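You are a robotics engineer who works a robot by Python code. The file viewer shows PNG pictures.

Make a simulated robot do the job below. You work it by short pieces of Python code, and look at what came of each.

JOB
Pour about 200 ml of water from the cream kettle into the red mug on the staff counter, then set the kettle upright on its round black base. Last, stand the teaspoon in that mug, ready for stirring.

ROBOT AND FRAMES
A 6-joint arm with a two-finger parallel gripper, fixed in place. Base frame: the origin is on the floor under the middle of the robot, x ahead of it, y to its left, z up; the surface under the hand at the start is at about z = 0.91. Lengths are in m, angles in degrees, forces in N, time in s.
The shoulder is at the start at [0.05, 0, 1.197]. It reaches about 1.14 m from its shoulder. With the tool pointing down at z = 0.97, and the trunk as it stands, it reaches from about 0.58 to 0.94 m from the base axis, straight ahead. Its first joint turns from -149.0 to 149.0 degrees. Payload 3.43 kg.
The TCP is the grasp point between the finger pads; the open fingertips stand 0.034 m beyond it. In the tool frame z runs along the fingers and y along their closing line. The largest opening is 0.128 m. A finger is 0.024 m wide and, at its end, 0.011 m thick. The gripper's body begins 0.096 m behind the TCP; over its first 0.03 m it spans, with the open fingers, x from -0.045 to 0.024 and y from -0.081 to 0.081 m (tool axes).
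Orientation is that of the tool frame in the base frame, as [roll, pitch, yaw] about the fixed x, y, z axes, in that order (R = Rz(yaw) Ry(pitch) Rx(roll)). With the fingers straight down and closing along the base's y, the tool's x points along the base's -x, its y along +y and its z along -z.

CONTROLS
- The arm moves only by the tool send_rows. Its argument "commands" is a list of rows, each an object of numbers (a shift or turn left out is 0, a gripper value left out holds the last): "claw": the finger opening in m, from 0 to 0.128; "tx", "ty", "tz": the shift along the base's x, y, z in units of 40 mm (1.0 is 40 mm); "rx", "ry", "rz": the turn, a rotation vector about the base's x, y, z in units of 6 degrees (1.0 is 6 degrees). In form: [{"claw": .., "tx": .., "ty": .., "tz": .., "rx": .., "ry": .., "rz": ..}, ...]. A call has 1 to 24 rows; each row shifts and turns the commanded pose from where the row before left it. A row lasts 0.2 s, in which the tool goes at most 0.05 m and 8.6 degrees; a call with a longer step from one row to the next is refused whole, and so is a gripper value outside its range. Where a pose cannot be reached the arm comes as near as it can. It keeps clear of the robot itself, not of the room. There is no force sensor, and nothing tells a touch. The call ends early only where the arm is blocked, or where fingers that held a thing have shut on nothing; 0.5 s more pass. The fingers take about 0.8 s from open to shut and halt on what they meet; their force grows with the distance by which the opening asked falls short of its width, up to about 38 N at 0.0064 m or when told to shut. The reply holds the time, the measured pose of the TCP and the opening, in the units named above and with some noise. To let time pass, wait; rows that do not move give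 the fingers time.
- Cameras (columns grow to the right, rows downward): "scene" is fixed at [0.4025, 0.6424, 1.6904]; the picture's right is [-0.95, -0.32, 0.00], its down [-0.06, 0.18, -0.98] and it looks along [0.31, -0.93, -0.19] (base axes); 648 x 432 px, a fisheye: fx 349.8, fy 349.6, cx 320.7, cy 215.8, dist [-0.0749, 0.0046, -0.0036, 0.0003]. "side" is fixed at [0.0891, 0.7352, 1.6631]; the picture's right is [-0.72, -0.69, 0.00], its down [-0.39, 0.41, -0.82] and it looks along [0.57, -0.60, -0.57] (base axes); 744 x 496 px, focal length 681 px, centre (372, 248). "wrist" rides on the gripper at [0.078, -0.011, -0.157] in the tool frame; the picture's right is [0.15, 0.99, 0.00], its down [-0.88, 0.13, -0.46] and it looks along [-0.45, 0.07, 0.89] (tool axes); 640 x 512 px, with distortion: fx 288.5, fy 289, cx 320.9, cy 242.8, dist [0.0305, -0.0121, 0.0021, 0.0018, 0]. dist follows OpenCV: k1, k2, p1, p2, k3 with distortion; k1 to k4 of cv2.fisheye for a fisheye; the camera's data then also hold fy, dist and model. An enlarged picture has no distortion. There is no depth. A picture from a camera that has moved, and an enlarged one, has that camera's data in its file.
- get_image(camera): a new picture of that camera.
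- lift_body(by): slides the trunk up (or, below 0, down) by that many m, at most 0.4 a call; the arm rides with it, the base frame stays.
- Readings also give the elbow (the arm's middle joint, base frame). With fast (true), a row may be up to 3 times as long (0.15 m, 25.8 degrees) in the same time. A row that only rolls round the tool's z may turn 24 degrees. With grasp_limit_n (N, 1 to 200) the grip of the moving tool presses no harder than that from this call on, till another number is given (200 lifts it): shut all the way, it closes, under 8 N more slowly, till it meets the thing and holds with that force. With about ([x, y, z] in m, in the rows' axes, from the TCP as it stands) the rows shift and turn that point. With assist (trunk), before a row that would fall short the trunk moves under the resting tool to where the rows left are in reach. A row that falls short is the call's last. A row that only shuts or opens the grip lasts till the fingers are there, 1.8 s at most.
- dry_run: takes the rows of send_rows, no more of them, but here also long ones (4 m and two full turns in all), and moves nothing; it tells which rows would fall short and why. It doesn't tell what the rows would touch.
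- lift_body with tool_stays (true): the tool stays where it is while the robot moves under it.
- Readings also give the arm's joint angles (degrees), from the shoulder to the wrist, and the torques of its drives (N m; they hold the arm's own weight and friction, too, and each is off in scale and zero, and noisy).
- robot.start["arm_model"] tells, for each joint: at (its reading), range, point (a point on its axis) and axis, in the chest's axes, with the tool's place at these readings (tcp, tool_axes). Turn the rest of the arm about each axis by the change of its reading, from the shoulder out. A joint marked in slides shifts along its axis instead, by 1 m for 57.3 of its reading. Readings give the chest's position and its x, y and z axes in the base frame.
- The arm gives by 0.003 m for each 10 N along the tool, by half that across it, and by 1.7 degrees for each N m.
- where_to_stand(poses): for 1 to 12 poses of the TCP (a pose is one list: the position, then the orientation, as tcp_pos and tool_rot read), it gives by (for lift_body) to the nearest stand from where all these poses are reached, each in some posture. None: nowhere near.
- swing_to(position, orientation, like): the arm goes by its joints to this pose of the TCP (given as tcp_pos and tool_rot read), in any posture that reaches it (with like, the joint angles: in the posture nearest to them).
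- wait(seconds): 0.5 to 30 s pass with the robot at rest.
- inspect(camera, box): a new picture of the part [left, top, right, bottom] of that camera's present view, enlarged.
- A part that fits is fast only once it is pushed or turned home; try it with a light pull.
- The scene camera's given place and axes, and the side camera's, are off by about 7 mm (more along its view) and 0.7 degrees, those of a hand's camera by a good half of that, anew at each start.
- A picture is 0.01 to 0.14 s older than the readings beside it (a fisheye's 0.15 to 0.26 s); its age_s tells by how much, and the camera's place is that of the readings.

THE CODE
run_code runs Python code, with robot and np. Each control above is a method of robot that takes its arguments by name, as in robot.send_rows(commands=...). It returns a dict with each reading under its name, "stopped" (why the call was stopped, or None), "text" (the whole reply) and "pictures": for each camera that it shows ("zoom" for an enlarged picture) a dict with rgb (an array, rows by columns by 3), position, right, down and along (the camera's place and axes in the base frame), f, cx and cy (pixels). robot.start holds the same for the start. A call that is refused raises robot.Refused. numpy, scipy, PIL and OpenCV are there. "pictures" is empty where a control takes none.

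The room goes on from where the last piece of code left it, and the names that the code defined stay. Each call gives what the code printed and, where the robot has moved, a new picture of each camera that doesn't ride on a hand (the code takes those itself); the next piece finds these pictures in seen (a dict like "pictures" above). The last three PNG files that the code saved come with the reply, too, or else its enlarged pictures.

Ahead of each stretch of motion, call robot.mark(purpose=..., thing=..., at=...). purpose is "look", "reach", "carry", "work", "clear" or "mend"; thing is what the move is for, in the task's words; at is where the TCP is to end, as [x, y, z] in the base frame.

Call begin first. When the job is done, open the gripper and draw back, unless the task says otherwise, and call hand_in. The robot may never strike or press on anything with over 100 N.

Request:
begin()

```text
The code runs in /workdir/runs/start0.
clock: 0.0
tcp_pos: [0.7421, -0.3494, 1.1141]
tool_rot: [-179.9, 0.0, -180.0]
grip_width: 0.1279
joint angles: [26.8, 101.9, 0.0, 15.7, 0.0, -101.9, -26.8]
joint torques: [-0.58, 22.55, 0.54, 3.39, 0.14, -0.26, 0.09]
elbow: [0.6549, -0.3064, 1.3401]
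trunk travel left (down, up): [-0.672, 0.038]
chest position: [-0.0003, -0.0007, 1.196]
chest axes: [[1.0, 0.0, 0.0001], [0.0, 1.0, 0.0], [-0.0001, 0.0, 1.0]]
at 0 s; pictures: scene, side
```

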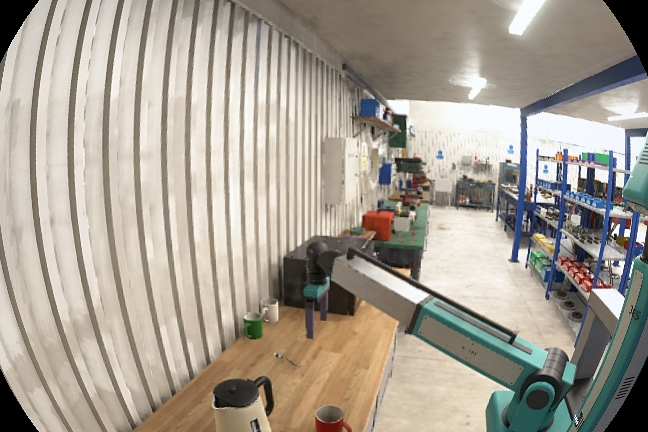

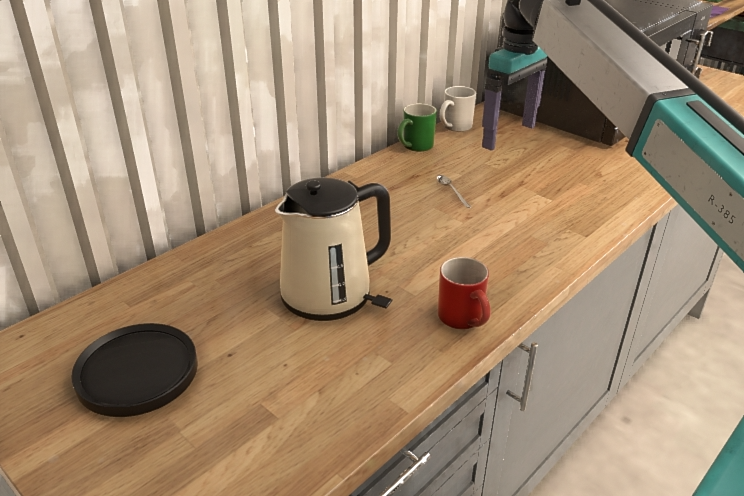

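```python
import pprint
s=robot.start
for k,v in s.items():
    if k not in('pictures',): print(k, v)
for c,p in s['pictures'].items():
    print(c,{k:(v if k!='rgb' else v.shape) for k,v in p.items()})
from PIL import Image
r=robot.get_image(camera='wrist'); 
p=r['pictures']['wrist']; print({k:(v if k!='rgb' else v.shape) for k,v in p.items()})
Image.fromarray(p['rgb']).save('w0.png'); W0=p
r=robot.inspect(camera='side',box=[250,160,420,330]); ZK=r['pictures']['zoom']; Image.fromarray(ZK['rgb']).save('zk.png')
print({k:(v if k!='rgb' else v.shape) for k,v in ZK.items()})
r=robot.inspect(camera='side',box=[410,240,520,340]); ZM=r['pictures']['zoom']; Image.fromarray(ZM['rgb']).save('zm.png')
```

```text
stopped None
text clock: 0.0
tcp_pos: [0.7421, -0.3494, 1.1141]
tool_rot: [-179.9, 0.0, -180.0]
grip_width: 0.1279
joint angles: [26.8, 101.9, 0.0, 15.7, 0.0, -101.9, -26.8]
joint torques: [-0.58, 22.55, 0.54, 3.39, 0.14, -0.26, 0.09]
elbow: [0.6549, -0.3064, 1.3401]
trunk travel left (down, up): [-0.672, 0.038]
chest position: [-0.0003, -0.0007, 1.196]
chest axes: [[1.0, 0.0, 0.0001], [0.0, 1.0, 0.0], [-0.0001, 0.0, 1.0]]
clock 0.0
tcp_pos [0.7421, -0.3494, 1.1141]
tool_rot [-179.9, 0.0, -180.0]
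grip_width 0.1279
joint angles [26.8, 101.9, 0.0, 15.7, 0.0, -101.9, -26.8]
joint torques [-0.58, 22.55, 0.54, 3.39, 0.14, -0.26, 0.09]
elbow [0.6549, -0.3064, 1.3401]
trunk travel left (down, up) [-0.672, 0.038]
chest position [-0.0003, -0.0007, 1.196]
chest axes [[1.0, 0.0, 0.0001], [0.0, 1.0, 0.0], [-0.0001, 0.0, 1.0]]
arm_model {'at': [26.8, 101.91, 0.0, 15.66, -0.01, -101.91, -26.8], 'range': [[-147.0, 147.0], [38.0, 138.0], [0.0, 0.0], [0.0, 22.0], [-164.0, 164.0], [-115.0, 115.0], [-172.0, 172.0]], 'point': [[0.0501, 0.0, -0.1298], [0.0501, 0.0, 0.0002], [0.3994, -0.1765, 0.0827], [0.6555, -0.3058, 0.1432], [0.6555, -0.3058, 0.1432], [0.7429, -0.35, 0.1638], [0.7429, -0.35, 0.0988]], 'axis': [[-0.0001, 0.0, -1.0], [-0.4509, -0.8926, 0.0], [0.0, 0.0, 0.0], [0.8734, -0.4412, 0.2064], [0.8734, -0.4412, 0.2064], [-0.4509, -0.8926, 0.0001], [-0.0001, -0.0001, -1.0]], 'slides': [False, False, False, True, False, False, False], 'tcp': [0.7429, -0.35, -0.0822], 'tool_axes': [[-1.0, 0.0001, 0.0001], [0.0001, 1.0, -0.0001], [-0.0001, -0.0001, -1.0]]}
scene {'position': array([0.4025, 0.6424, 1.6904]), 'right': array([-0.9479, -0.3187,  0.    ]), 'down': array([-0.0594,  0.1766, -0.9825]), 'along': array([ 0.3131, -0.9313, -0.1863]), 'f': 349.8, 'cx': 320.7, 'cy': 215.8, 'fy': 349.6, 'dist': array([-0.0749,  0.0046, -0.0036,  0.0003]), 'model': 'fisheye', 'age_s': 0.237, 'rgb': (432, 648, 3)}
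wrist {'position': array([ 0.665 , -0.3618,  1.2718]), 'right': array([-1.456e-01,  9.893e-01,  3.000e-04]), 'down': array([0.8808, 0.1295, 0.4554]), 'along': array([ 0.4505,  0.0666, -0.8903]), 'f': 288.5, 'cx': 320.9, 'cy': 242.8, 'fy': 289.0, 'dist': array([ 0.0305, -0.0121,  0.0021,  0.0018,  0.    ]), 'model': 'radial', 'age_s': 0.068, 'rgb': (512, 640, 3)}
side {'position': array([0.0891, 0.7352, 1.6631]), 'right': array([-0.7244, -0.6894,  0.    ]), 'down': array([-0.3918,  0.4117, -0.8228]), 'along': array([ 0.5672, -0.596 , -0.5684]), 'f': 681.4, 'cx': 372.0, 'cy': 248.0, 'age_s': 0.075, 'rgb': (496, 744, 3)}
{'position': array([ 0.665 , -0.3618,  1.2718]), 'right': array([-1.456e-01,  9.893e-01,  3.000e-04]), 'down': array([0.8808, 0.1295, 0.4554]), 'along': array([ 0.4505,  0.0666, -0.8903]), 'f': 288.5, 'cx': 320.9, 'cy': 242.8, 'fy': 289.0, 'dist': array([ 0.0305, -0.0121,  0.0021,  0.0018,  0.    ]), 'model': 'radial', 'age_s': 0.068, 'rgb': (512, 640, 3)}
{'position': array([0.0891, 0.7352, 1.6631]), 'right': array([-0.7244, -0.6894,  0.    ]), 'down': array([-0.3918,  0.4117, -0.8228]), 'along': array([ 0.5672, -0.596 , -0.5684]), 'f': 1988.0, 'cx': 480.0, 'cy': 256.8, 'age_s': 0.075, 'rgb': (496, 744, 3)}
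at 0 s; pictures: w0.png, zk.png, zm.png
```

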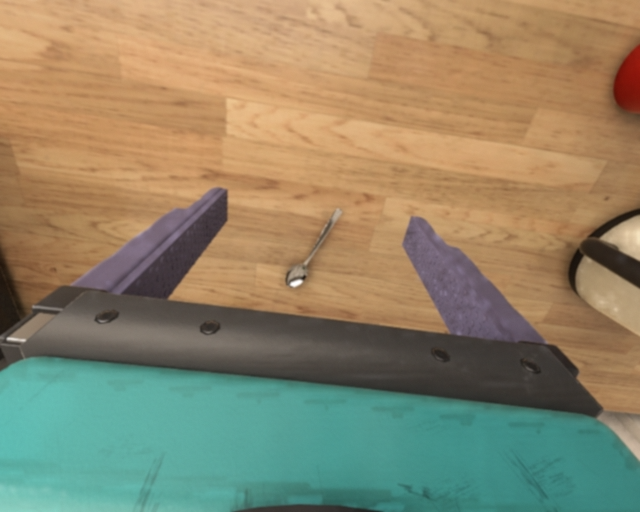

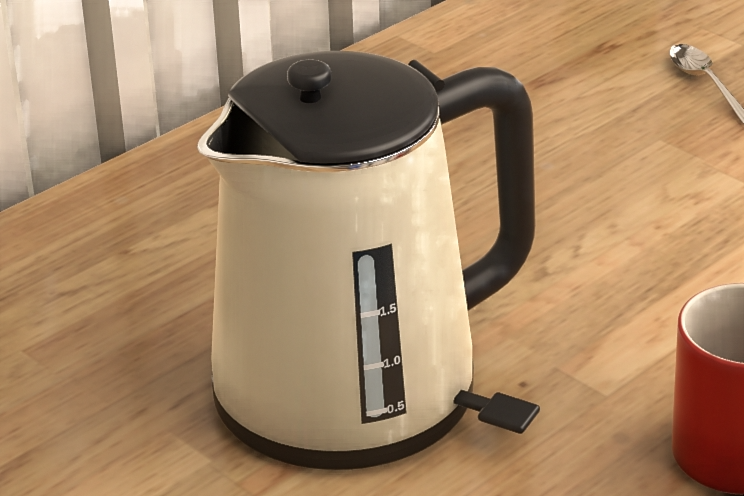

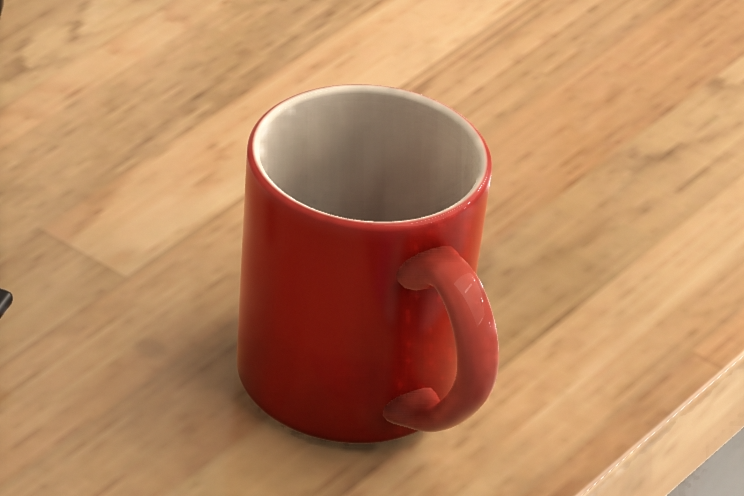

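```python
def zoom(cam,box,name=None):
    r=robot.inspect(camera=cam,box=box); z=r['pictures']['zoom']
    if name: Image.fromarray(z['rgb']).save(name)
    return z
ZG=zoom('side',[310,235,370,310],'zg.png')
ZS=zoom('scene',[195,360,303,432],'zs.png')
print({k:(v if k!='rgb' else v.shape) for k,v in ZS.items()})
ZB=zoom('side',[55,310,215,425],'zb.png')
```

```text
{'position': array([0.4025, 0.6424, 1.6904]), 'right': array([-0.9479, -0.3187,  0.    ]), 'down': array([-0.0594,  0.1766, -0.9825]), 'along': array([ 0.3131, -0.9313, -0.1863]), 'f': 1583.4, 'cx': 734.2, 'cy': -660.2, 'age_s': 0.237, 'rgb': (648, 648, 3)}
at 0 s; pictures: zg.png, zs.png, zb.png
```

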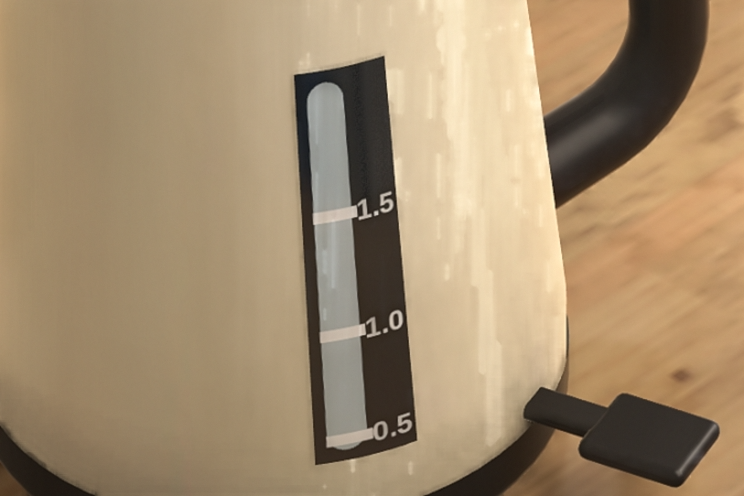

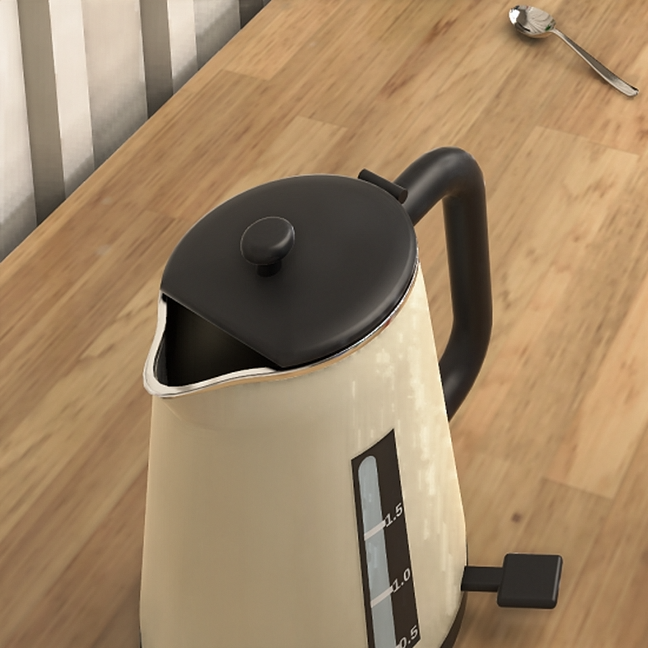

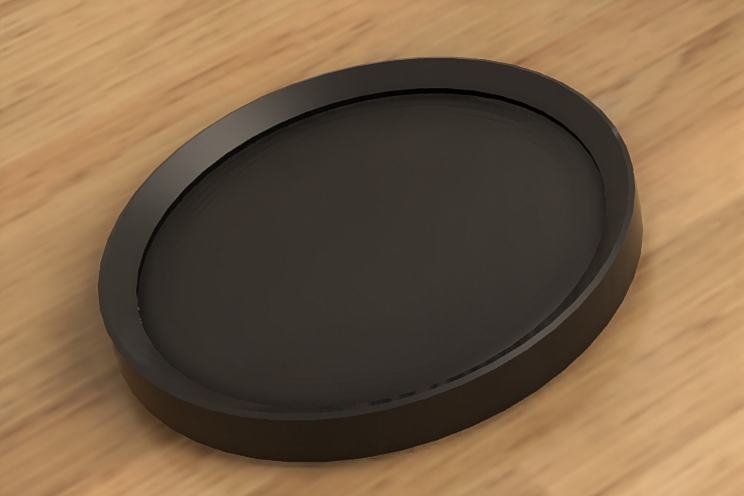

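```python
import cv2
from scipy.spatial.transform import Rotation as Rot
from scipy.optimize import least_squares
from PIL import ImageDraw
def camR(p): return np.array([p['right'],p['down'],p['along']]).T
def norm_pt(p,u,v):
    K=np.array([[p['f'],0,p['cx']],[0,p.get('fy',p['f']),p['cy']],[0,0,1.]])
    pt=np.array([[[u,v]]],float)
    if p.get('model')=='fisheye': x,y=cv2.fisheye.undistortPoints(pt,K,np.array(p['dist']))[0,0]
    elif p.get('model')=='radial': x,y=cv2.undistortPoints(pt,K,np.array(p['dist']))[0,0]
    else: x,y=(u-p['cx'])/p['f'],(v-p['cy'])/p.get('fy',p['f'])
    return np.array([x,y,1.])
def ray(p,u,v):
    d=camR(p)@norm_pt(p,u,v); return np.array(p['position']),d/np.linalg.norm(d)
def onz(p,u,v,z):
    o,d=ray(p,u,v); return o+d*(z-o[2])/d[2]
def proj(p,X):
    X=np.atleast_2d(np.array(X,float)); c=(X-p['position'])@camR(p)
    K=np.array([[p['f'],0,p['cx']],[0,p.get('fy',p['f']),p['cy']],[0,0,1.]])
    if p.get('model')=='fisheye': return cv2.fisheye.projectPoints(c[None],np.zeros(3),np.zeros(3),K,np.array(p['dist']))[0][0]
    if p.get('model')=='radial': return cv2.projectPoints(c,np.zeros(3),np.zeros(3),K,np.array(p['dist']))[0][:,0]
    return (c[:,:2]/c[:,2:])*[K[0,0],K[1,1]]+[p['cx'],p['cy']]
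def tri(*obs):
    A=np.zeros((3,3));b=np.zeros(3);rs=[ray(*o) for o in obs]
    for o,d in rs:
        M=np.eye(3)-np.outer(d,d);A+=M;b+=M@o
    X=np.linalg.solve(A,b)
    return X,[np.linalg.norm(np.cross(X-o,d)) for o,d in rs]
np.set_printoptions(precision=4,suppress=True,linewidth=150)
print('knob',tri((ZK,309,72),(ZS,267,238)))
print('spout',tri((ZK,200,150),(ZS,147,391)))
print('switch',tri((ZK,540,406),(ZS,562,557)))
print('spoon bowl',tri((ZK,690,58),(ZS,531,21),(W0,296,276)))
S0=s['pictures']['side'];C0=s['pictures']['scene']
ZSp=zoom('side',[415,160,505,220],'zsp.png')
ZSm=zoom('scene',[265,340,357,432],'zsm.png')
ZF=zoom('side',[440,40,590,160],'zf.png')
```

```text
knob (array([0.8302, 0.0874, 1.1192]), [np.float64(0.008221183777021522), np.float64(0.00822118377702148)])
spout (array([0.8512, 0.1518, 1.087 ]), [np.float64(0.008097350957983853), np.float64(0.008097350957983864)])
switch (array([0.7115, 0.019 , 0.9053]), [np.float64(0.008830154444187386), np.float64(0.008830154444187267)])
spoon bowl (array([ 0.9063, -0.3641,  0.9223]), [np.float64(0.00981475423392574), np.float64(0.013467111884723685), np.float64(0.005062341324670902)])
at 0 s; pictures: zsp.png, zsm.png, zf.png
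```

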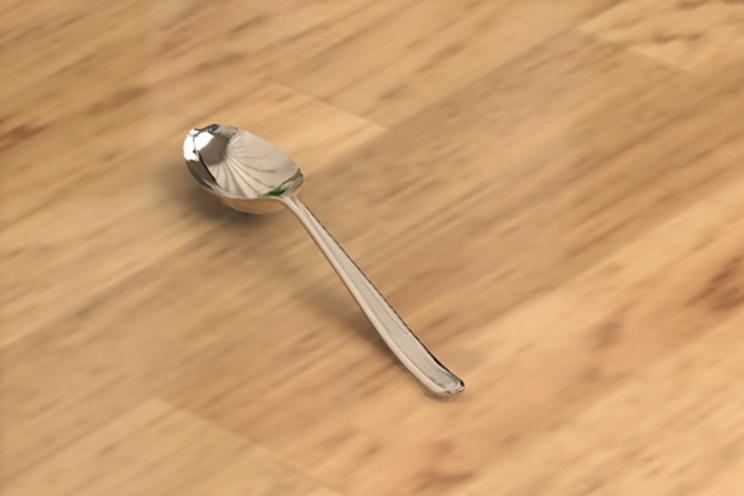

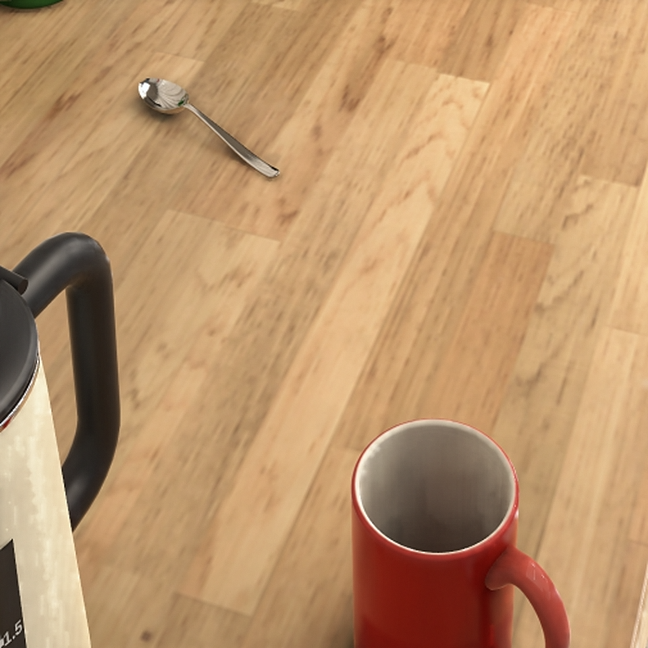

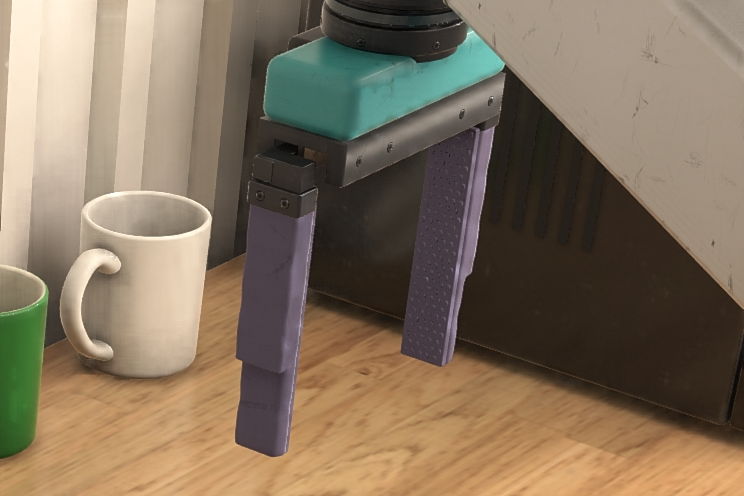

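```python
ZFc=zoom('scene',[280,275,350,345],'zfc.png')
def ortho(p,x0,x1,y0,y1,z=0.91,res=0.001):
    xs=np.arange(x1,x0,-res); ys=np.arange(y1,y0,-res)
    X,Y=np.meshgrid(xs,ys,indexing='ij')
    P=np.stack([X.ravel(),Y.ravel(),np.full(X.size,z)],1)
    uv=proj(p,P).reshape(X.shape+(2,)).astype(np.float32)
    return cv2.remap(p['rgb'],uv[...,0],uv[...,1],cv2.INTER_LINEAR)
ZT1=zoom('side',[340,100,680,330]); ZT2=zoom('scene',[240,295,395,432])
o=[ortho(p,0.5,1.15,-0.75,0.05) for p in (ZT1,ZT2,W0)]
Image.fromarray(np.hstack(o)).save('o.png')
Image.fromarray(cv2.resize(W0['rgb'][150:400,:],None,fx=2.5,fy=2.5,interpolation=cv2.INTER_CUBIC)).save('w0b.png')
```

```text
at 0 s; pictures: zfc.png, w0b.png
```

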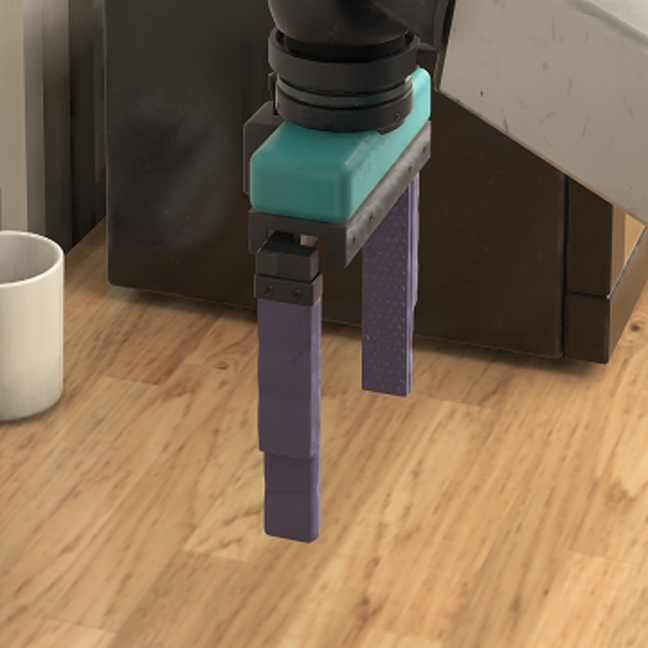

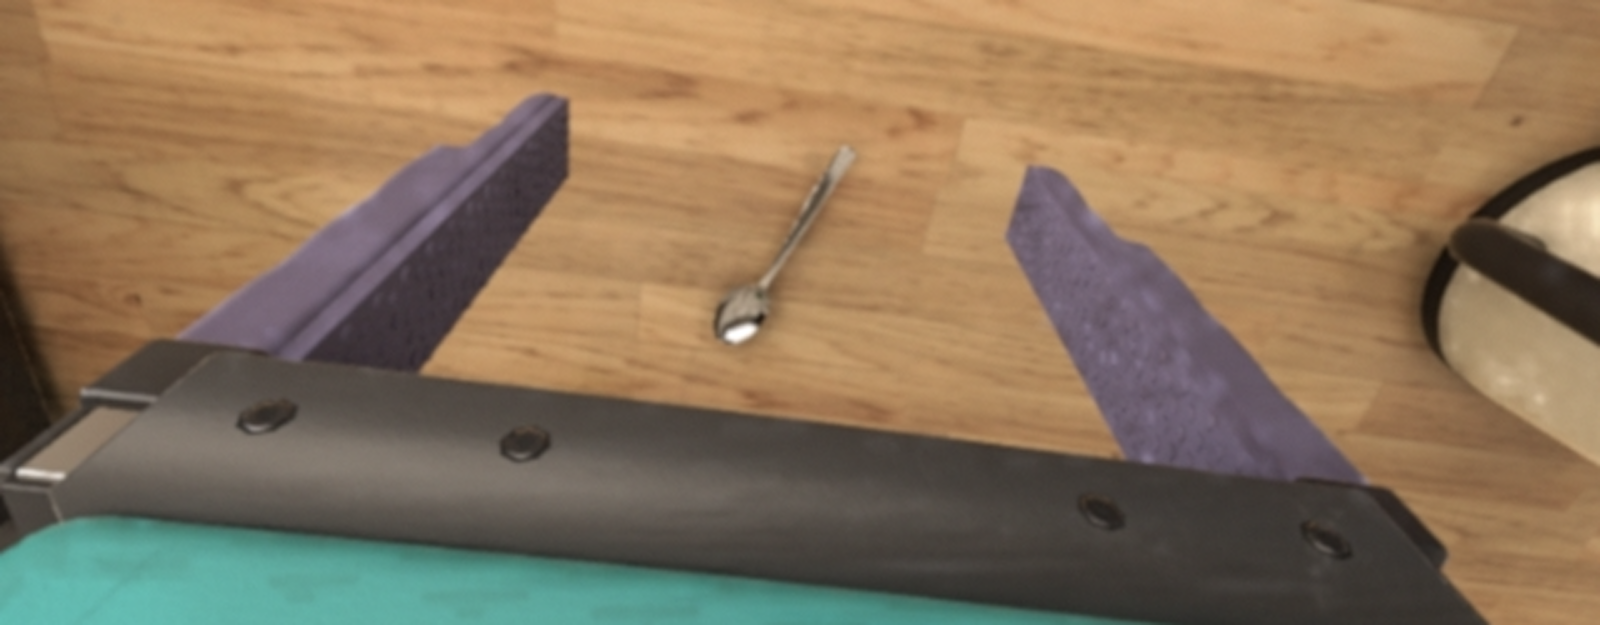

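View /workdir/runs/start0/o.png

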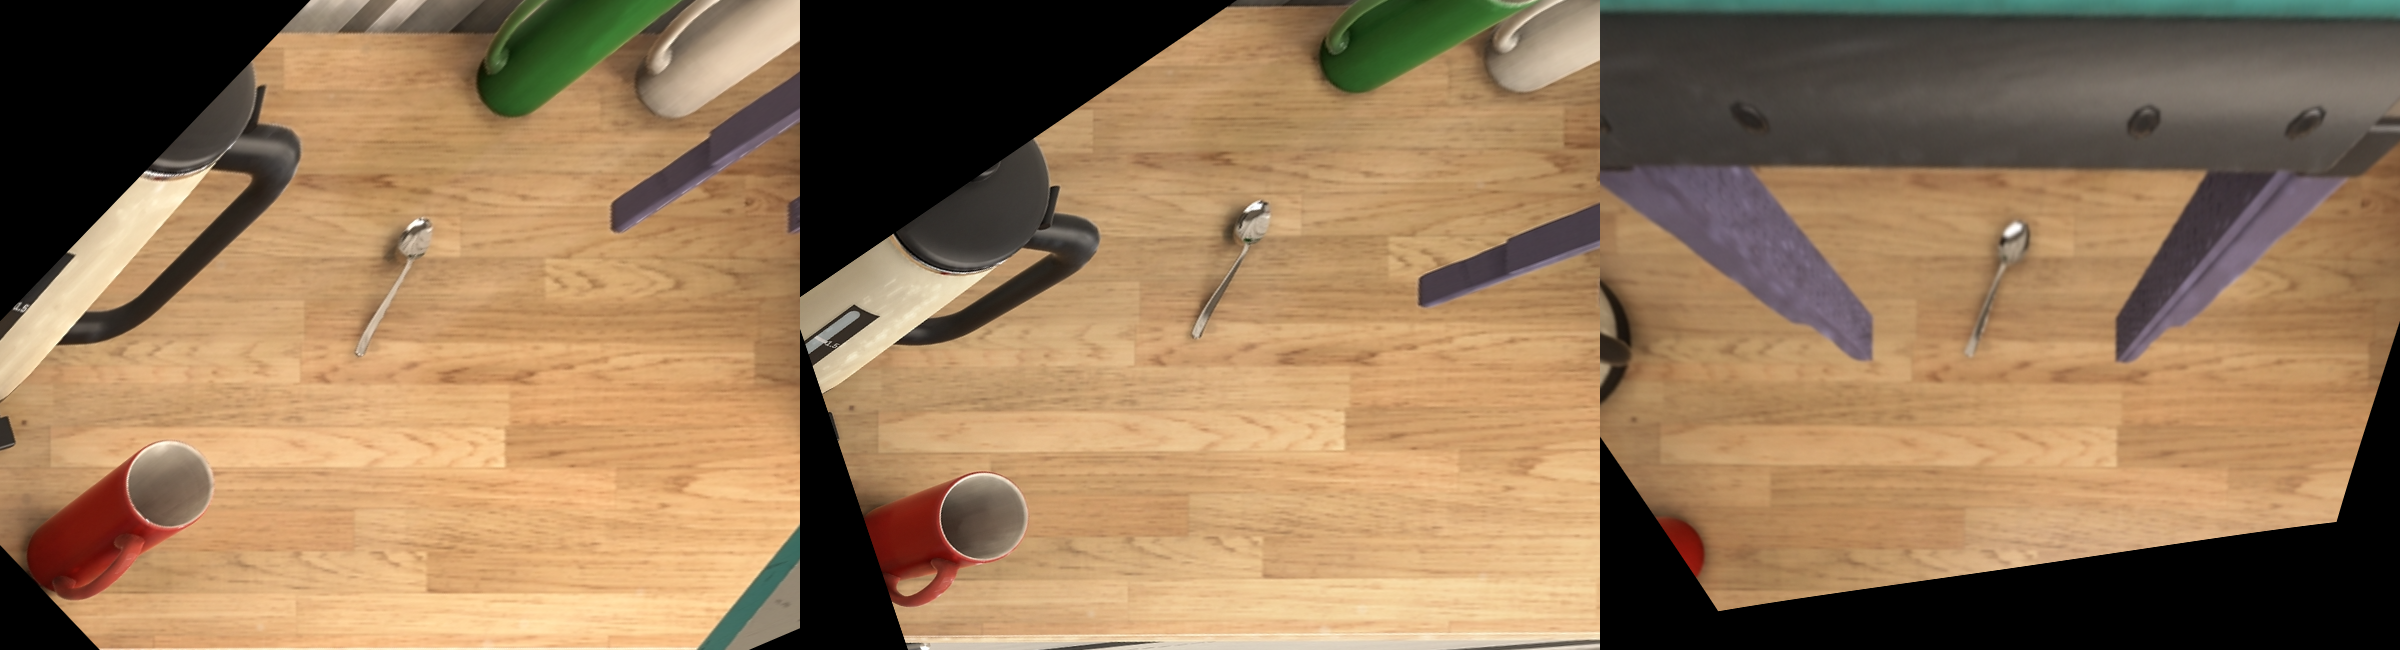

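```python
def hp(im):
    g=cv2.cvtColor(im,cv2.COLOR_RGB2GRAY).astype(np.float32)
    return cv2.GaussianBlur(g,(0,0),1.5)-cv2.GaussianBlur(g,(0,0),10)
def woodmask(im):
    h=cv2.cvtColor(im,cv2.COLOR_RGB2HSV)
    return (h[...,0]>8)&(h[...,0]<22)&(h[...,1]>70)&(h[...,1]<190)&(h[...,2]>110)
def match(pa,pb,box,z=0.91,off=(0,0),sr=18,hw=28,step=35,th=0.75):
    x0,x1,y0,y1=box
    A=ortho(pa,*box,z=z);B=ortho(pb,*box,z=z);a=hp(A);b=hp(B);ma=woodmask(A);mb=woodmask(B);out=[]
    for i in range(hw,a.shape[0]-hw,step):
        for j in range(hw,a.shape[1]-hw,step):
            if ma[i-hw:i+hw,j-hw:j+hw].mean()<0.99: continue
            I,J=i+off[0],j+off[1]
            if I-hw-sr<0 or J-hw-sr<0 or I+hw+sr>a.shape[0] or J+hw+sr>a.shape[1]: continue
            r=cv2.matchTemplate(b[I-hw-sr:I+hw+sr,J-hw-sr:J+hw+sr],a[i-hw:i+hw,j-hw:j+hw],cv2.TM_CCOEFF_NORMED)
            k,l=np.unravel_index(r.argmax(),r.shape)
            if r.max()<th or k in(0,2*sr) or l in (0,2*sr): continue
            dk=(r[k-1,l]-r[k+1,l])/(2*(r[k-1,l]-2*r[k,l]+r[k+1,l]));dl=(r[k,l-1]-r[k,l+1])/(2*(r[k,l-1]-2*r[k,l]+r[k,l+1]))
            I2,J2=I+k-sr,J+l-sr
            if mb[I2-hw:I2+hw,J2-hw:J2+hw].mean()<0.99: continue
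            Pa=[x1-i*.001,y1-j*.001,z];Pb=[x1-(I2+dk)*.001,y1-(J2+dl)*.001,z]
            out.append((proj(pa,Pa)[0],proj(pb,Pb)[0],np.array(Pa),np.array(Pb),r.max()))
    return out
box=(0.5,1.15,-0.75,0.08)
m12=match(ZT1,ZT2,box,off=(-17,36)); m13=match(ZT1,W0,box,off=(0,11)); m23=match(ZT2,W0,box,off=(17,-25))
print(len(m12),len(m13),len(m23))
rd=[robot.get_image(camera='wrist') for _ in range(6)]
print(rd[0].keys()); print([ (r_['pictures']['wrist']['position']) for r_ in rd])
```

```text
145 89 88
dict_keys(['stopped', 'text', 'taken', 'pictures'])
[array([ 0.665 , -0.3618,  1.2718]), array([ 0.665 , -0.3618,  1.2718]), array([ 0.665 , -0.3618,  1.2718]), array([ 0.665 , -0.3618,  1.2718]), array([ 0.665 , -0.3618,  1.2718]), array([ 0.665 , -0.3618,  1.2718])]
at 0 s; pictures: none, as the robot has not moved
```

```python
def RT(rot): return Rot.from_euler('xyz',rot,degrees=True).as_matrix()
def corr(p,c):
    q=dict(p);R=camR(p);U,_,Vt=np.linalg.svd(R);R=U@Vt
    q['position']=np.array(p['position'])+R@c[:3]
    R2=R@Rot.from_rotvec(c[3:]).as_matrix()
    q['right'],q['down'],q['along']=R2.T
    return q
T0=np.array([0.7427,-0.3500,1.1143]);R0=RT([-179.95,0,180])
tp=lambda x,y,z:T0+R0@np.array([x,y,z])
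known=[('wrist',W0,(227.2,189.2),tp(.012,-.064,.034),1.0),('wrist',W0,(227.2,220),tp(-.012,-.064,.034),1.0),
('wrist',W0,(411.6,216.4),tp(.012,.064,.034),1.0),('wrist',W0,(402.8,244.4),tp(-.012,.064,.034),1.0),
('side',ZF,(401,353),tp(-.012,-.064,.034),3),('side',ZF,(443,366),tp(.012,-.064,.034),3),
('side',ZF,(235,443),tp(-.012,.075,.034),3),('side',ZF,(277,457),tp(.012,.075,.034),3),
('scene',ZFc,(362,390),tp(-.012,-.064,.034),3),('scene',ZFc,(407,396),tp(.012,-.064,.034),3),
('scene',ZFc,(264,536),tp(-.012,.075,.034),3),('scene',ZFc,(313,543),tp(.012,.075,.034),3)]
for c,p,uv,X,sg in known: print(c,uv,proj(p,X)[0])
pairs=[('side',ZT1,'scene',ZT2,m12),('side',ZT1,'wrist',W0,m13),('scene',ZT2,'wrist',W0,m23)]
free=[(('side',ZK,309,72),('scene',ZS,267,238)),(('side',ZK,540,406),('scene',ZS,562,557)),(('side',ZK,299,163),('scene',ZS,283,367)),(('side',ZK,229,97),('scene',ZS,161,290)),
(('side',ZK,352,252),('scene',ZS,351,460)),(('side',ZK,391,244),('scene',ZS,393,428))]
idx={'side':0,'scene':6,'wrist':12}
def dirs(p,uvs): return np.array([norm_pt(p,*uv) for uv in uvs])
def bundle(known,pairs,free):
    pre=[(a,pa,b,pb,dirs(pa,[m[0] for m in ms]),dirs(pb,[m[1] for m in ms])) for a,pa,b,pb,ms in pairs]
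    def res(x):
        C={k:x[i:i+6] for k,i in idx.items()};z=x[18];r=[]
        for k,c in C.items():
            f=0.55 if k=='wrist' else 1
            r+=list(c[:3]/(np.array([.005,.005,.008])*f))+list(c[3:]/(np.radians(.5)*f))
        r.append((z-.91)/.005)
        for c,p,uv,X,sg in known: r+=list((proj(corr(p,C[c]),X)[0]-uv)/sg)
        for a,pa,b,pb,da,db in pre:
            Ps=[]
            for c,p,d in((a,pa,da),(b,pb,db)):
                q=corr(p,C[c]);D=d@camR(q).T;Ps.append(q['position']+D*((z-q['position'][2])/D[:,2:]))
            r+=list(((Ps[0]-Ps[1])[:,:2]/[.0007,.002]).ravel())
        for ob in free:
            X,e=tri(*[(corr(p,C[c]),u,v) for c,p,u,v in ob]); r+=list(np.array(e)/.0005)
        return np.array(r)
    x0=np.zeros(19);x0[18]=.91
    sol=least_squares(res,x0,loss='soft_l1',f_scale=2,x_scale=.003)
    return sol
sol=bundle(known,pairs,free);x=sol.x
CC={k:x[i:i+6] for k,i in idx.items()};ZT=x[18]
for k,c in CC.items(): print(k,c[:3],np.degrees(c[3:]))
print(ZT,np.sqrt(np.mean(sol.fun**2)),sol.fun[19:43],sol.fun[-12:])
print(np.sqrt(np.diag(np.linalg.inv(sol.jac.T@sol.jac))))
```

```text
wrist (227.2, 189.2) [230.8345 189.7333]
wrist (227.2, 220) [230.6768 222.0094]
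wrist (411.6, 216.4) [413.1871 215.2168]
wrist (402.8, 244.4) [403.8297 244.9785]
side (401, 353) [407.5668 345.5482]
side (443, 366) [449.2263 359.6655]
side (235, 443) [241.2691 436.2387]
side (277, 457) [283.8417 452.2084]
scene (362, 390) [372.1716 424.5303]
scene (407, 396) [418.0242 432.3118]
scene (264, 536) [273.5481 573.9631]
scene (313, 543) [324.2507 583.7338]
side [-0.0001 -0.0005  0.0114] [ 0.1466  0.2626 -0.0699]
scene [-0.0032  0.0045 -0.0044] [-0.5371  0.2787 -0.393 ]
wrist [0.0014 0.0007 0.001 ] [ 0.0536  0.1113 -0.3481]
0.9095162440998324 0.36456358821478385 [ 0.8449 -1.1371  0.6126  0.5889 -0.355  -1.5041 -1.0438  0.3784 -0.4189 -0.6997 -0.4377 -0.2796 -0.7891 -0.437  -0.4893  0.2763 -0.1491 -0.7067
  0.027  -0.0817 -0.1943 -0.7174  0.2444  0.2223] [0.5477 0.5477 0.6306 0.6306 0.8456 0.8456 0.0395 0.0395 0.2375 0.2375 0.2716 0.2716]
[0.0029 0.0017 0.0051 0.0011 0.002  0.0016 0.0025 0.0021 0.0042 0.0011 0.0023 0.0015 0.0005 0.0006 0.0008 0.0021 0.0016 0.0021 0.001 ]
at 0 s; pictures: none, as the robot has not moved
```

```python
sd=lambda p:corr(p,CC['side']); sc=lambda p:corr(p,CC['scene']); wr=lambda p:corr(p,CC['wrist'])
zk,zs,zm,zsm,zb,zsp,w0=sd(ZK),sc(ZS),sd(ZM),sc(ZSm),sd(ZB),sd(ZSp),wr(W0)
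print('knob',tri((zk,309,72),(zs,267,238)))
print('spout',tri((zk,199,150),(zs,147,391)))
print('switch',tri((zk,540,406),(zs,562,557)),tri((zk,522,428),(zs,556,603)))
print('lid corners',tri((zk,299,163),(zs,283,367)),tri((zk,229,97),(zs,161,290)))
print('hinge',tri((zk,413,63),(zs,362,174)),tri((zk,442,87),(zs,404,196)))
print('gauge',tri((zk,352,252),(zs,351,460)),tri((zk,391,244),(zs,393,428)))
for a,b in (((371,314),(375,531)),((373,366),(380,598))): print('mark',tri((zk,*a),(zs,*b)))
def fitcirc(obs,x0,fixz=None):
    def res(x):
        z=x[2] if fixz is None else fixz
        return [np.linalg.norm(onz(p,u,v,z)[:2]-x[:2])-x[3] for p,u,v in obs]+[1e-6*(x[2]-x0[2])]
    so=least_squares(res,x0);return so.x,np.abs(so.fun).max()
print('mug rim outer',fitcirc([(zm,247,150),(zm,355,84),(zm,492,168),(zm,380,228),(zm,290,208),(zm,450,109),(zsm,351,485),(zsm,432,418),(zsm,520,490),(zsm,440,558)],[.6,0,1.0,.04]))
print('mug rim inner',fitcirc([(zm,259,150),(zm,484,168),(zm,380,220),(zm,355,92),(zsm,359,485),(zsm,512,490),(zsm,440,551),(zsm,432,425)],[.6,0,1.0,.04]))
print('mug bottom',fitcirc([(zm,239,375),(zm,270,418),(zm,310,436),(zm,360,443),(zm,400,438)],[.6,0,.91,.04],ZT+.002))
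print('kettle bottom',fitcirc([(zk,215,408),(zk,240,441),(zk,290,463),(zk,340,469),(zk,400,459),(zk,445,435)],[.83,.08,.91,.08],ZT))
for h in (.015,.02,.025): print('base top',h,fitcirc([(zb,98,285),(zb,150,177),(zb,280,89),(zb,440,57),(zb,580,94),(zb,636,190),(zb,570,314),(zb,450,385),(zb,290,420),(zb,160,390)],[.9,.4,.91,.09],ZT+h))
print('base bottom',fitcirc([(zb,130,393),(zb,200,446),(zb,300,462),(zb,450,432),(zb,560,368),(zb,630,280)],[.9,.4,.91,.09],ZT))
print('spoon tail',tri((zsp,455,390),(zsm,275,175),(w0,849/2.5,150+149/2.5)))
print('spoon neck',tri((zsp,290,198),(zsm,188,105),(w0,763/2.5,150+286/2.5)))
print('spoon tip',tri((zsp,197,128),(zsm,142,81),(w0,729/2.5,150+344/2.5)))
ZH=zoom('side',[335,170,405,275],'zh.png'); ZHc=zoom('scene',[245,368,290,425],'zhc.png'); ZHw=zoom('wrist',[540,190,640,340],'zhw.png')
```

```text
knob (array([0.8087, 0.1065, 1.1307]), [np.float64(0.00027384235474209426), np.float64(0.0002738423547422844)])
spout (array([0.8262, 0.1717, 1.1027]), [np.float64(0.00033648531599879877), np.float64(0.00033648531599873144)])
switch (array([0.6882, 0.0479, 0.9327]), [np.float64(0.0003153236499470355), np.float64(0.0003153236499470859)]) (array([0.6802, 0.0723, 0.9352]), [np.float64(0.0003779474136470853), np.float64(0.00037794741364701546)])
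lid corners (array([0.777 , 0.1437, 1.1037]), [np.float64(0.0004227927872163927), np.float64(0.00042279278721644303)]) (array([0.8554, 0.1251, 1.1045]), [np.float64(1.9766792061067914e-05), np.float64(1.9766792061027643e-05)])
hinge (array([0.8055, 0.0308, 1.1073]), [np.float64(0.00019700537975589382), np.float64(0.00019700537975596294)]) (array([0.7803, 0.0329, 1.1026]), [np.float64(6.436610968761511e-06), np.float64(6.436610968654738e-06)])
gauge (array([0.7519, 0.1319, 1.0524]), [np.float64(0.00011877479550299616), np.float64(0.00011877479550306368)]) (array([0.7429, 0.1111, 1.0519]), [np.float64(0.00013578573907549685), np.float64(0.00013578573907557695)])
mark (array([0.7439, 0.1273, 1.0125]), [np.float64(0.00039705272888635227), np.float64(0.0003970527288862136)])
mark (array([0.7412, 0.1296, 0.9792]), [np.float64(0.0004393094416726237), np.float64(0.0004393094416725903)])
mug rim outer (array([ 0.5943, -0.0192,  1.0038,  0.0396]), np.float64(0.0008669061339141512))
mug rim inner (array([ 0.594 , -0.0199,  1.0035,  0.0358]), np.float64(0.0008627133548419277))
mug bottom (array([ 0.5948, -0.0194,  0.91  ,  0.0369]), np.float64(0.00024734054701689573))
kettle bottom (array([0.808 , 0.0921, 0.91  , 0.0791]), np.float64(0.0003479107819549937))
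base top 0.015 (array([0.8766, 0.4246, 0.91  , 0.0905]), np.float64(0.0014739362576837306))
base top 0.02 (array([0.8713, 0.4267, 0.91  , 0.0899]), np.float64(0.0014638751407505118))
base top 0.025 (array([0.8659, 0.4288, 0.91  , 0.0893]), np.float64(0.0014538140201820482))
base bottom (array([0.873 , 0.4272, 0.91  , 0.0907]), np.float64(0.0005391363963219986))
spoon tail (array([ 0.7948, -0.3158,  0.9114]), [np.float64(0.0007378954242165413), np.float64(0.0005506940157296841), np.float64(0.00029556606269627296)])
spoon neck (array([ 0.8764, -0.3505,  0.9231]), [np.float64(0.001056450540734699), np.float64(0.0008437962469087007), np.float64(0.0018915962920730226)])
spoon tip (array([ 0.9194, -0.3651,  0.9227]), [np.float64(0.0010929248794875285), np.float64(0.0005320520972749126), np.float64(0.0014606247767302383)])
at 0 s; pictures: zh.png, zhc.png, zhw.png
```

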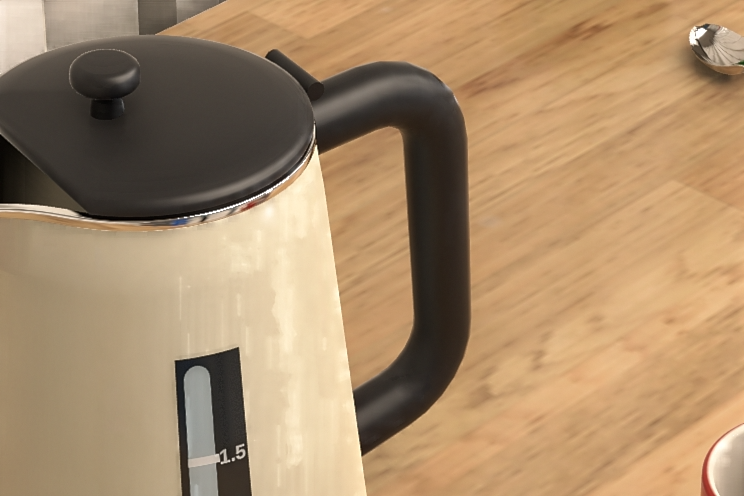

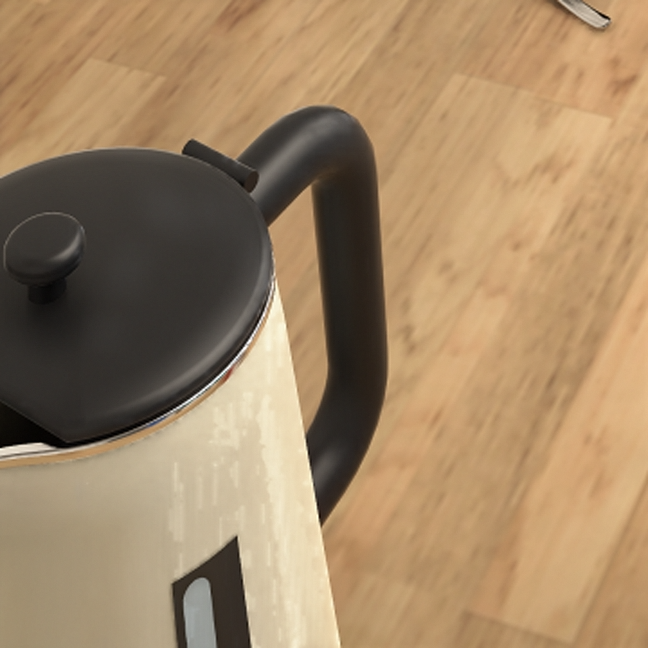

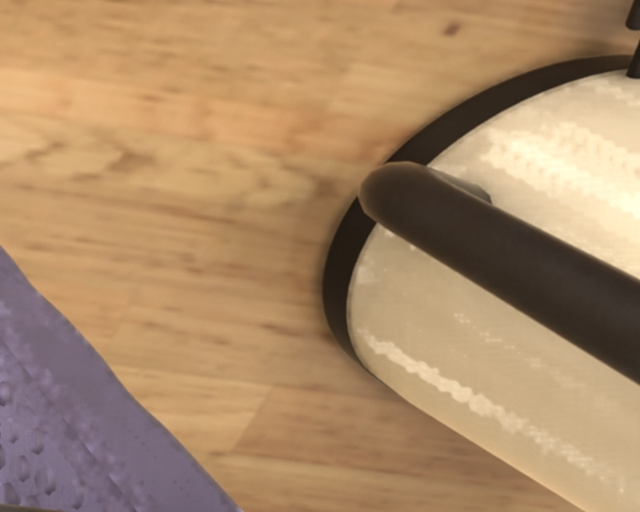

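```python
zh,zhc,zhw=sd(ZH),sc(ZHc),wr(ZHw)
print('rim',fitcirc([(zk,440,110),(zk,420,146),(zk,380,165),(zk,335,171),(zs,419,255),(zs,400,312),(zs,360,348),(zs,310,370),(zs,175,248),(zs,240,194),(zs,320,175),(zk,330,51),(zk,260,68)],[.807,.09,1.1,.06]))
KC=np.array([.8072,.092,ZT]);psi=np.radians(76.7)
ef=np.array([np.cos(psi),np.sin(psi),0]);el=np.array([-np.sin(psi),np.cos(psi),0]);ez=np.array([0,0,1.])
def planeimg(p,o,e1,e2,r1,r2,res=.0005,grid=.02):
    a=np.arange(r1[0],r1[1],res);b=np.arange(r2[1],r2[0],-res)
    B,A=np.meshgrid(b,a,indexing='ij');P=o+A.reshape(-1,1)*e1+B.reshape(-1,1)*e2
    uv=proj(p,P).reshape(A.shape+(2,)).astype(np.float32)
    im=Image.fromarray(cv2.remap(p['rgb'],uv[...,0],uv[...,1],cv2.INTER_LINEAR));d=ImageDraw.Draw(im)
    for g in np.arange(np.ceil(r1[0]/grid)*grid,r1[1],grid): d.line([((g-r1[0])/res,0),((g-r1[0])/res,im.size[1])],fill=(0,255,255));d.text(((g-r1[0])/res+2,2),'%d'%round(g*1000),fill=(255,0,0))
    for g in np.arange(np.ceil(r2[0]/grid)*grid,r2[1],grid): d.line([(0,(r2[1]-g)/res),(im.size[0],(r2[1]-g)/res)],fill=(0,255,255));d.text((2,(r2[1]-g)/res+2),'%d'%round(g*1000),fill=(255,0,0))
    return np.array(im)
Image.fromarray(np.hstack([planeimg(p,KC,ef,ez,(-.17,.11),(-.01,.24),res=.0004) for p in(zk,zs)])).save('pl.png')
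# vertical bar: tangent lines in plan
for nm,p,pts in (('side',zh,[(404,170),(412,310),(468,170),(470,310)]),('scene',zhc,[(314,220),(326,360),(380,220),(387,360)]),('wrist',zhw,[(500,208),(630,287),(450,264),(630,378)])):
    for u,v in pts:
        o,d=ray(p,u,v);t=-((o-KC)@el)/(d@el);X=o+t*d-KC
        n=np.array([-d[1],d[0],0]);n/=np.linalg.norm(n)
        print(nm,'f %.4f z %.4f'%(X@ef,X[2]),' n=(%.3f,%.3f) dist %.4f'%(n@ef,n@el,(o-KC)@n))
```

```text
rim (array([0.8068, 0.0945, 1.1034, 0.0631]), np.float64(0.0037427049652821454))
side f -0.1077 z 0.1415  n=(0.830,-0.558) dist -0.0894
side f -0.1119 z 0.0787  n=(0.828,-0.560) dist -0.0927
side f -0.1363 z 0.1322  n=(0.817,-0.577) dist -0.1114
side f -0.1387 z 0.0691  n=(0.816,-0.578) dist -0.1132
scene f -0.1060 z 0.1419  n=(0.684,-0.729) dist -0.0725
scene f -0.1098 z 0.0813  n=(0.682,-0.732) dist -0.0749
scene f -0.1407 z 0.1169  n=(0.662,-0.750) dist -0.0931
scene f -0.1426 z 0.0556  n=(0.661,-0.751) dist -0.0942
wrist f 0.1363 z -0.1161  n=(0.055,0.998) dist 0.0075
wrist f 0.0712 z -0.0004  n=(0.061,0.998) dist 0.0044
wrist f -0.1829 z 0.1354  n=(0.115,0.993) dist -0.0210
wrist f -0.1884 z 0.1859  n=(0.117,0.993) dist -0.0220
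at 0 s; pictures: pl.png
```

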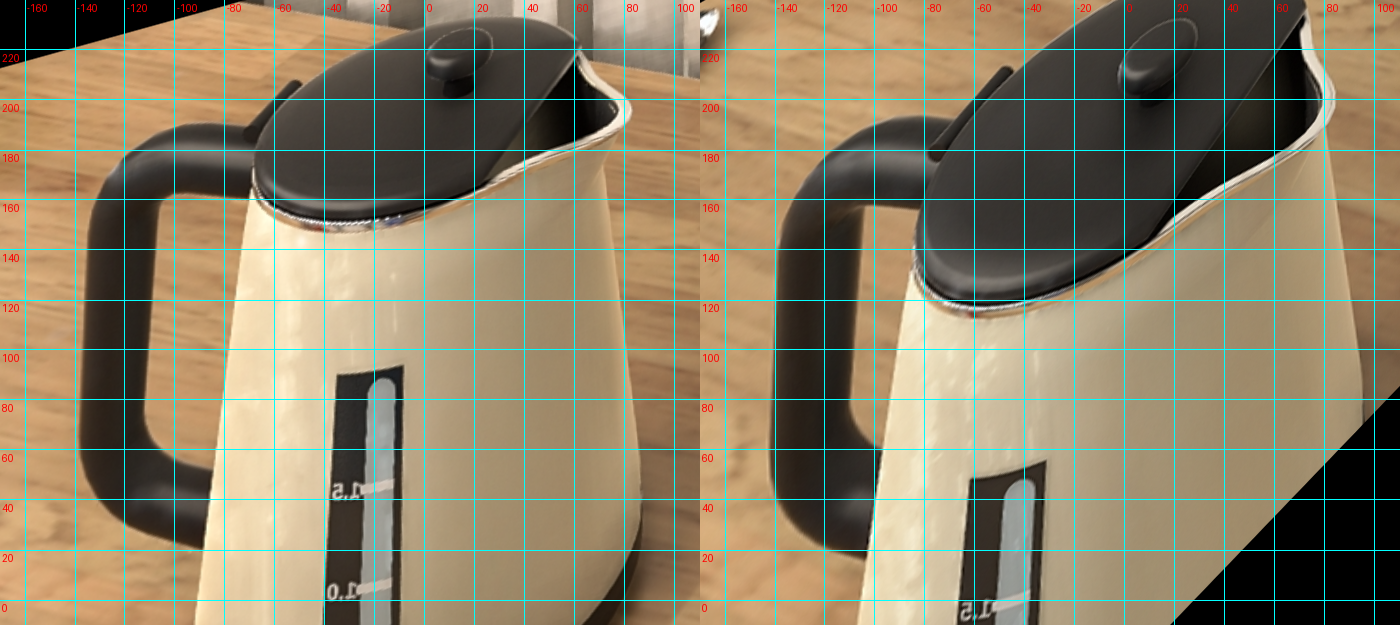

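```python
from scipy.spatial.transform import Slerp
from scipy.interpolate import CubicSpline, PchipInterpolator
cmdP=np.array([0.7428,-0.3500,1.1142]);cmdR=RT([180,0,180])
def torows(poses,claws=None):
    rows=[];P,R=cmdP,cmdR
    for i,(p,r) in enumerate(poses):
        d=(p-P)/.04;w=np.degrees(Rot.from_matrix(r@R.T).as_rotvec())/6
        row=dict(tx=d[0],ty=d[1],tz=d[2],rx=w[0],ry=w[1],rz=w[2]);row={k:float(v) for k,v in row.items()}
        if claws is not None and claws[i] is not None: row['claw']=float(claws[i])
        rows.append(row);P,R=p,r
    return rows
def ease(n):
    t=np.arange(1,n+1)/n;return 0.5-0.5*np.cos(np.pi*t)
def path(wps,n,ts=None):
    Ps=np.array([cmdP]+[w[0] for w in wps]);Rs=Rot.from_matrix([cmdR]+[w[1] for w in wps])
    if ts is None:
        L=[max(np.linalg.norm(Ps[i+1]-Ps[i])/.05,np.degrees((Rs[i+1]*Rs[i].inv()).magnitude())/8.6,1e-3) for i in range(len(wps))]
        ts=np.r_[0,np.cumsum(L)]/np.sum(L)
    ts=np.array(ts,float);ts[-1]=1
    f=PchipInterpolator(ts,Ps);sl=Slerp(ts,Rs)
    return [(f(t),sl(min(t,1)).as_matrix()) for t in ease(n)]
def stat(rows): return max(np.linalg.norm([r['tx'],r['ty'],r['tz']])*.04 for r in rows),max(np.linalg.norm([r['rx'],r['ry'],r['rz']])*6 for r in rows)
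LOG=[]
def go(poses,claws=None,**kw):
    global cmdP,cmdR,last
    rows=torows(poses,claws);last=robot.send_rows(commands=rows,**kw)
    cmdP,cmdR=np.array(poses[-1][0]),np.array(poses[-1][1]);LOG.append((cmdP,cmdR,last))
    print('t',last['clock'],'stopped',last['stopped'],'tcp',last['tcp_pos'],'err mm',(np.array(last['tcp_pos'])-cmdP)*1000,'rot err',np.degrees(Rot.from_matrix(RT(last['tool_rot'])@cmdR.T).as_rotvec()),'grip',last['grip_width'])
    print('  q',last['joint angles'],'tau',last['joint torques'],'chest',last['chest position'])
    return last
def dry(poses):
    rows=torows(poses);print(stat(rows));print(robot.dry_run(commands=rows)['text'])
def shot(cam,name=None):
    p=robot.get_image(camera=cam)['pictures'][cam]
    if name: Image.fromarray(p['rgb']).save(name)
    return corr(p,CC[cam])
RK=np.array([ef,el,ez]).T
lean=np.radians(2.5)
zt=-(ez*np.cos(lean)+ef*np.sin(lean));yt=el;Rg=np.array([np.cross(yt,zt),yt,zt]).T
Pg=KC+ef*(-.1238)+el*.001+ez*.105
print(Rg,Pg)
Ppre=Pg-ef*.065+ez*.03
ps=path([(Ppre,Rg)],15);dry(ps)
print(robot.start['arm_model'].keys())
```

```text
[[-0.2298 -0.9732 -0.01  ]
 [-0.9723  0.23   -0.0424]
 [ 0.0436  0.     -0.999 ]] [ 0.7777 -0.0282  1.0145]
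(np.float64(0.028062465972800866), np.float64(8.020935286076291))
every row is in reach
dict_keys(['at', 'range', 'point', 'axis', 'slides', 'tcp', 'tool_axes'])
at 0 s; pictures: scene, side
```

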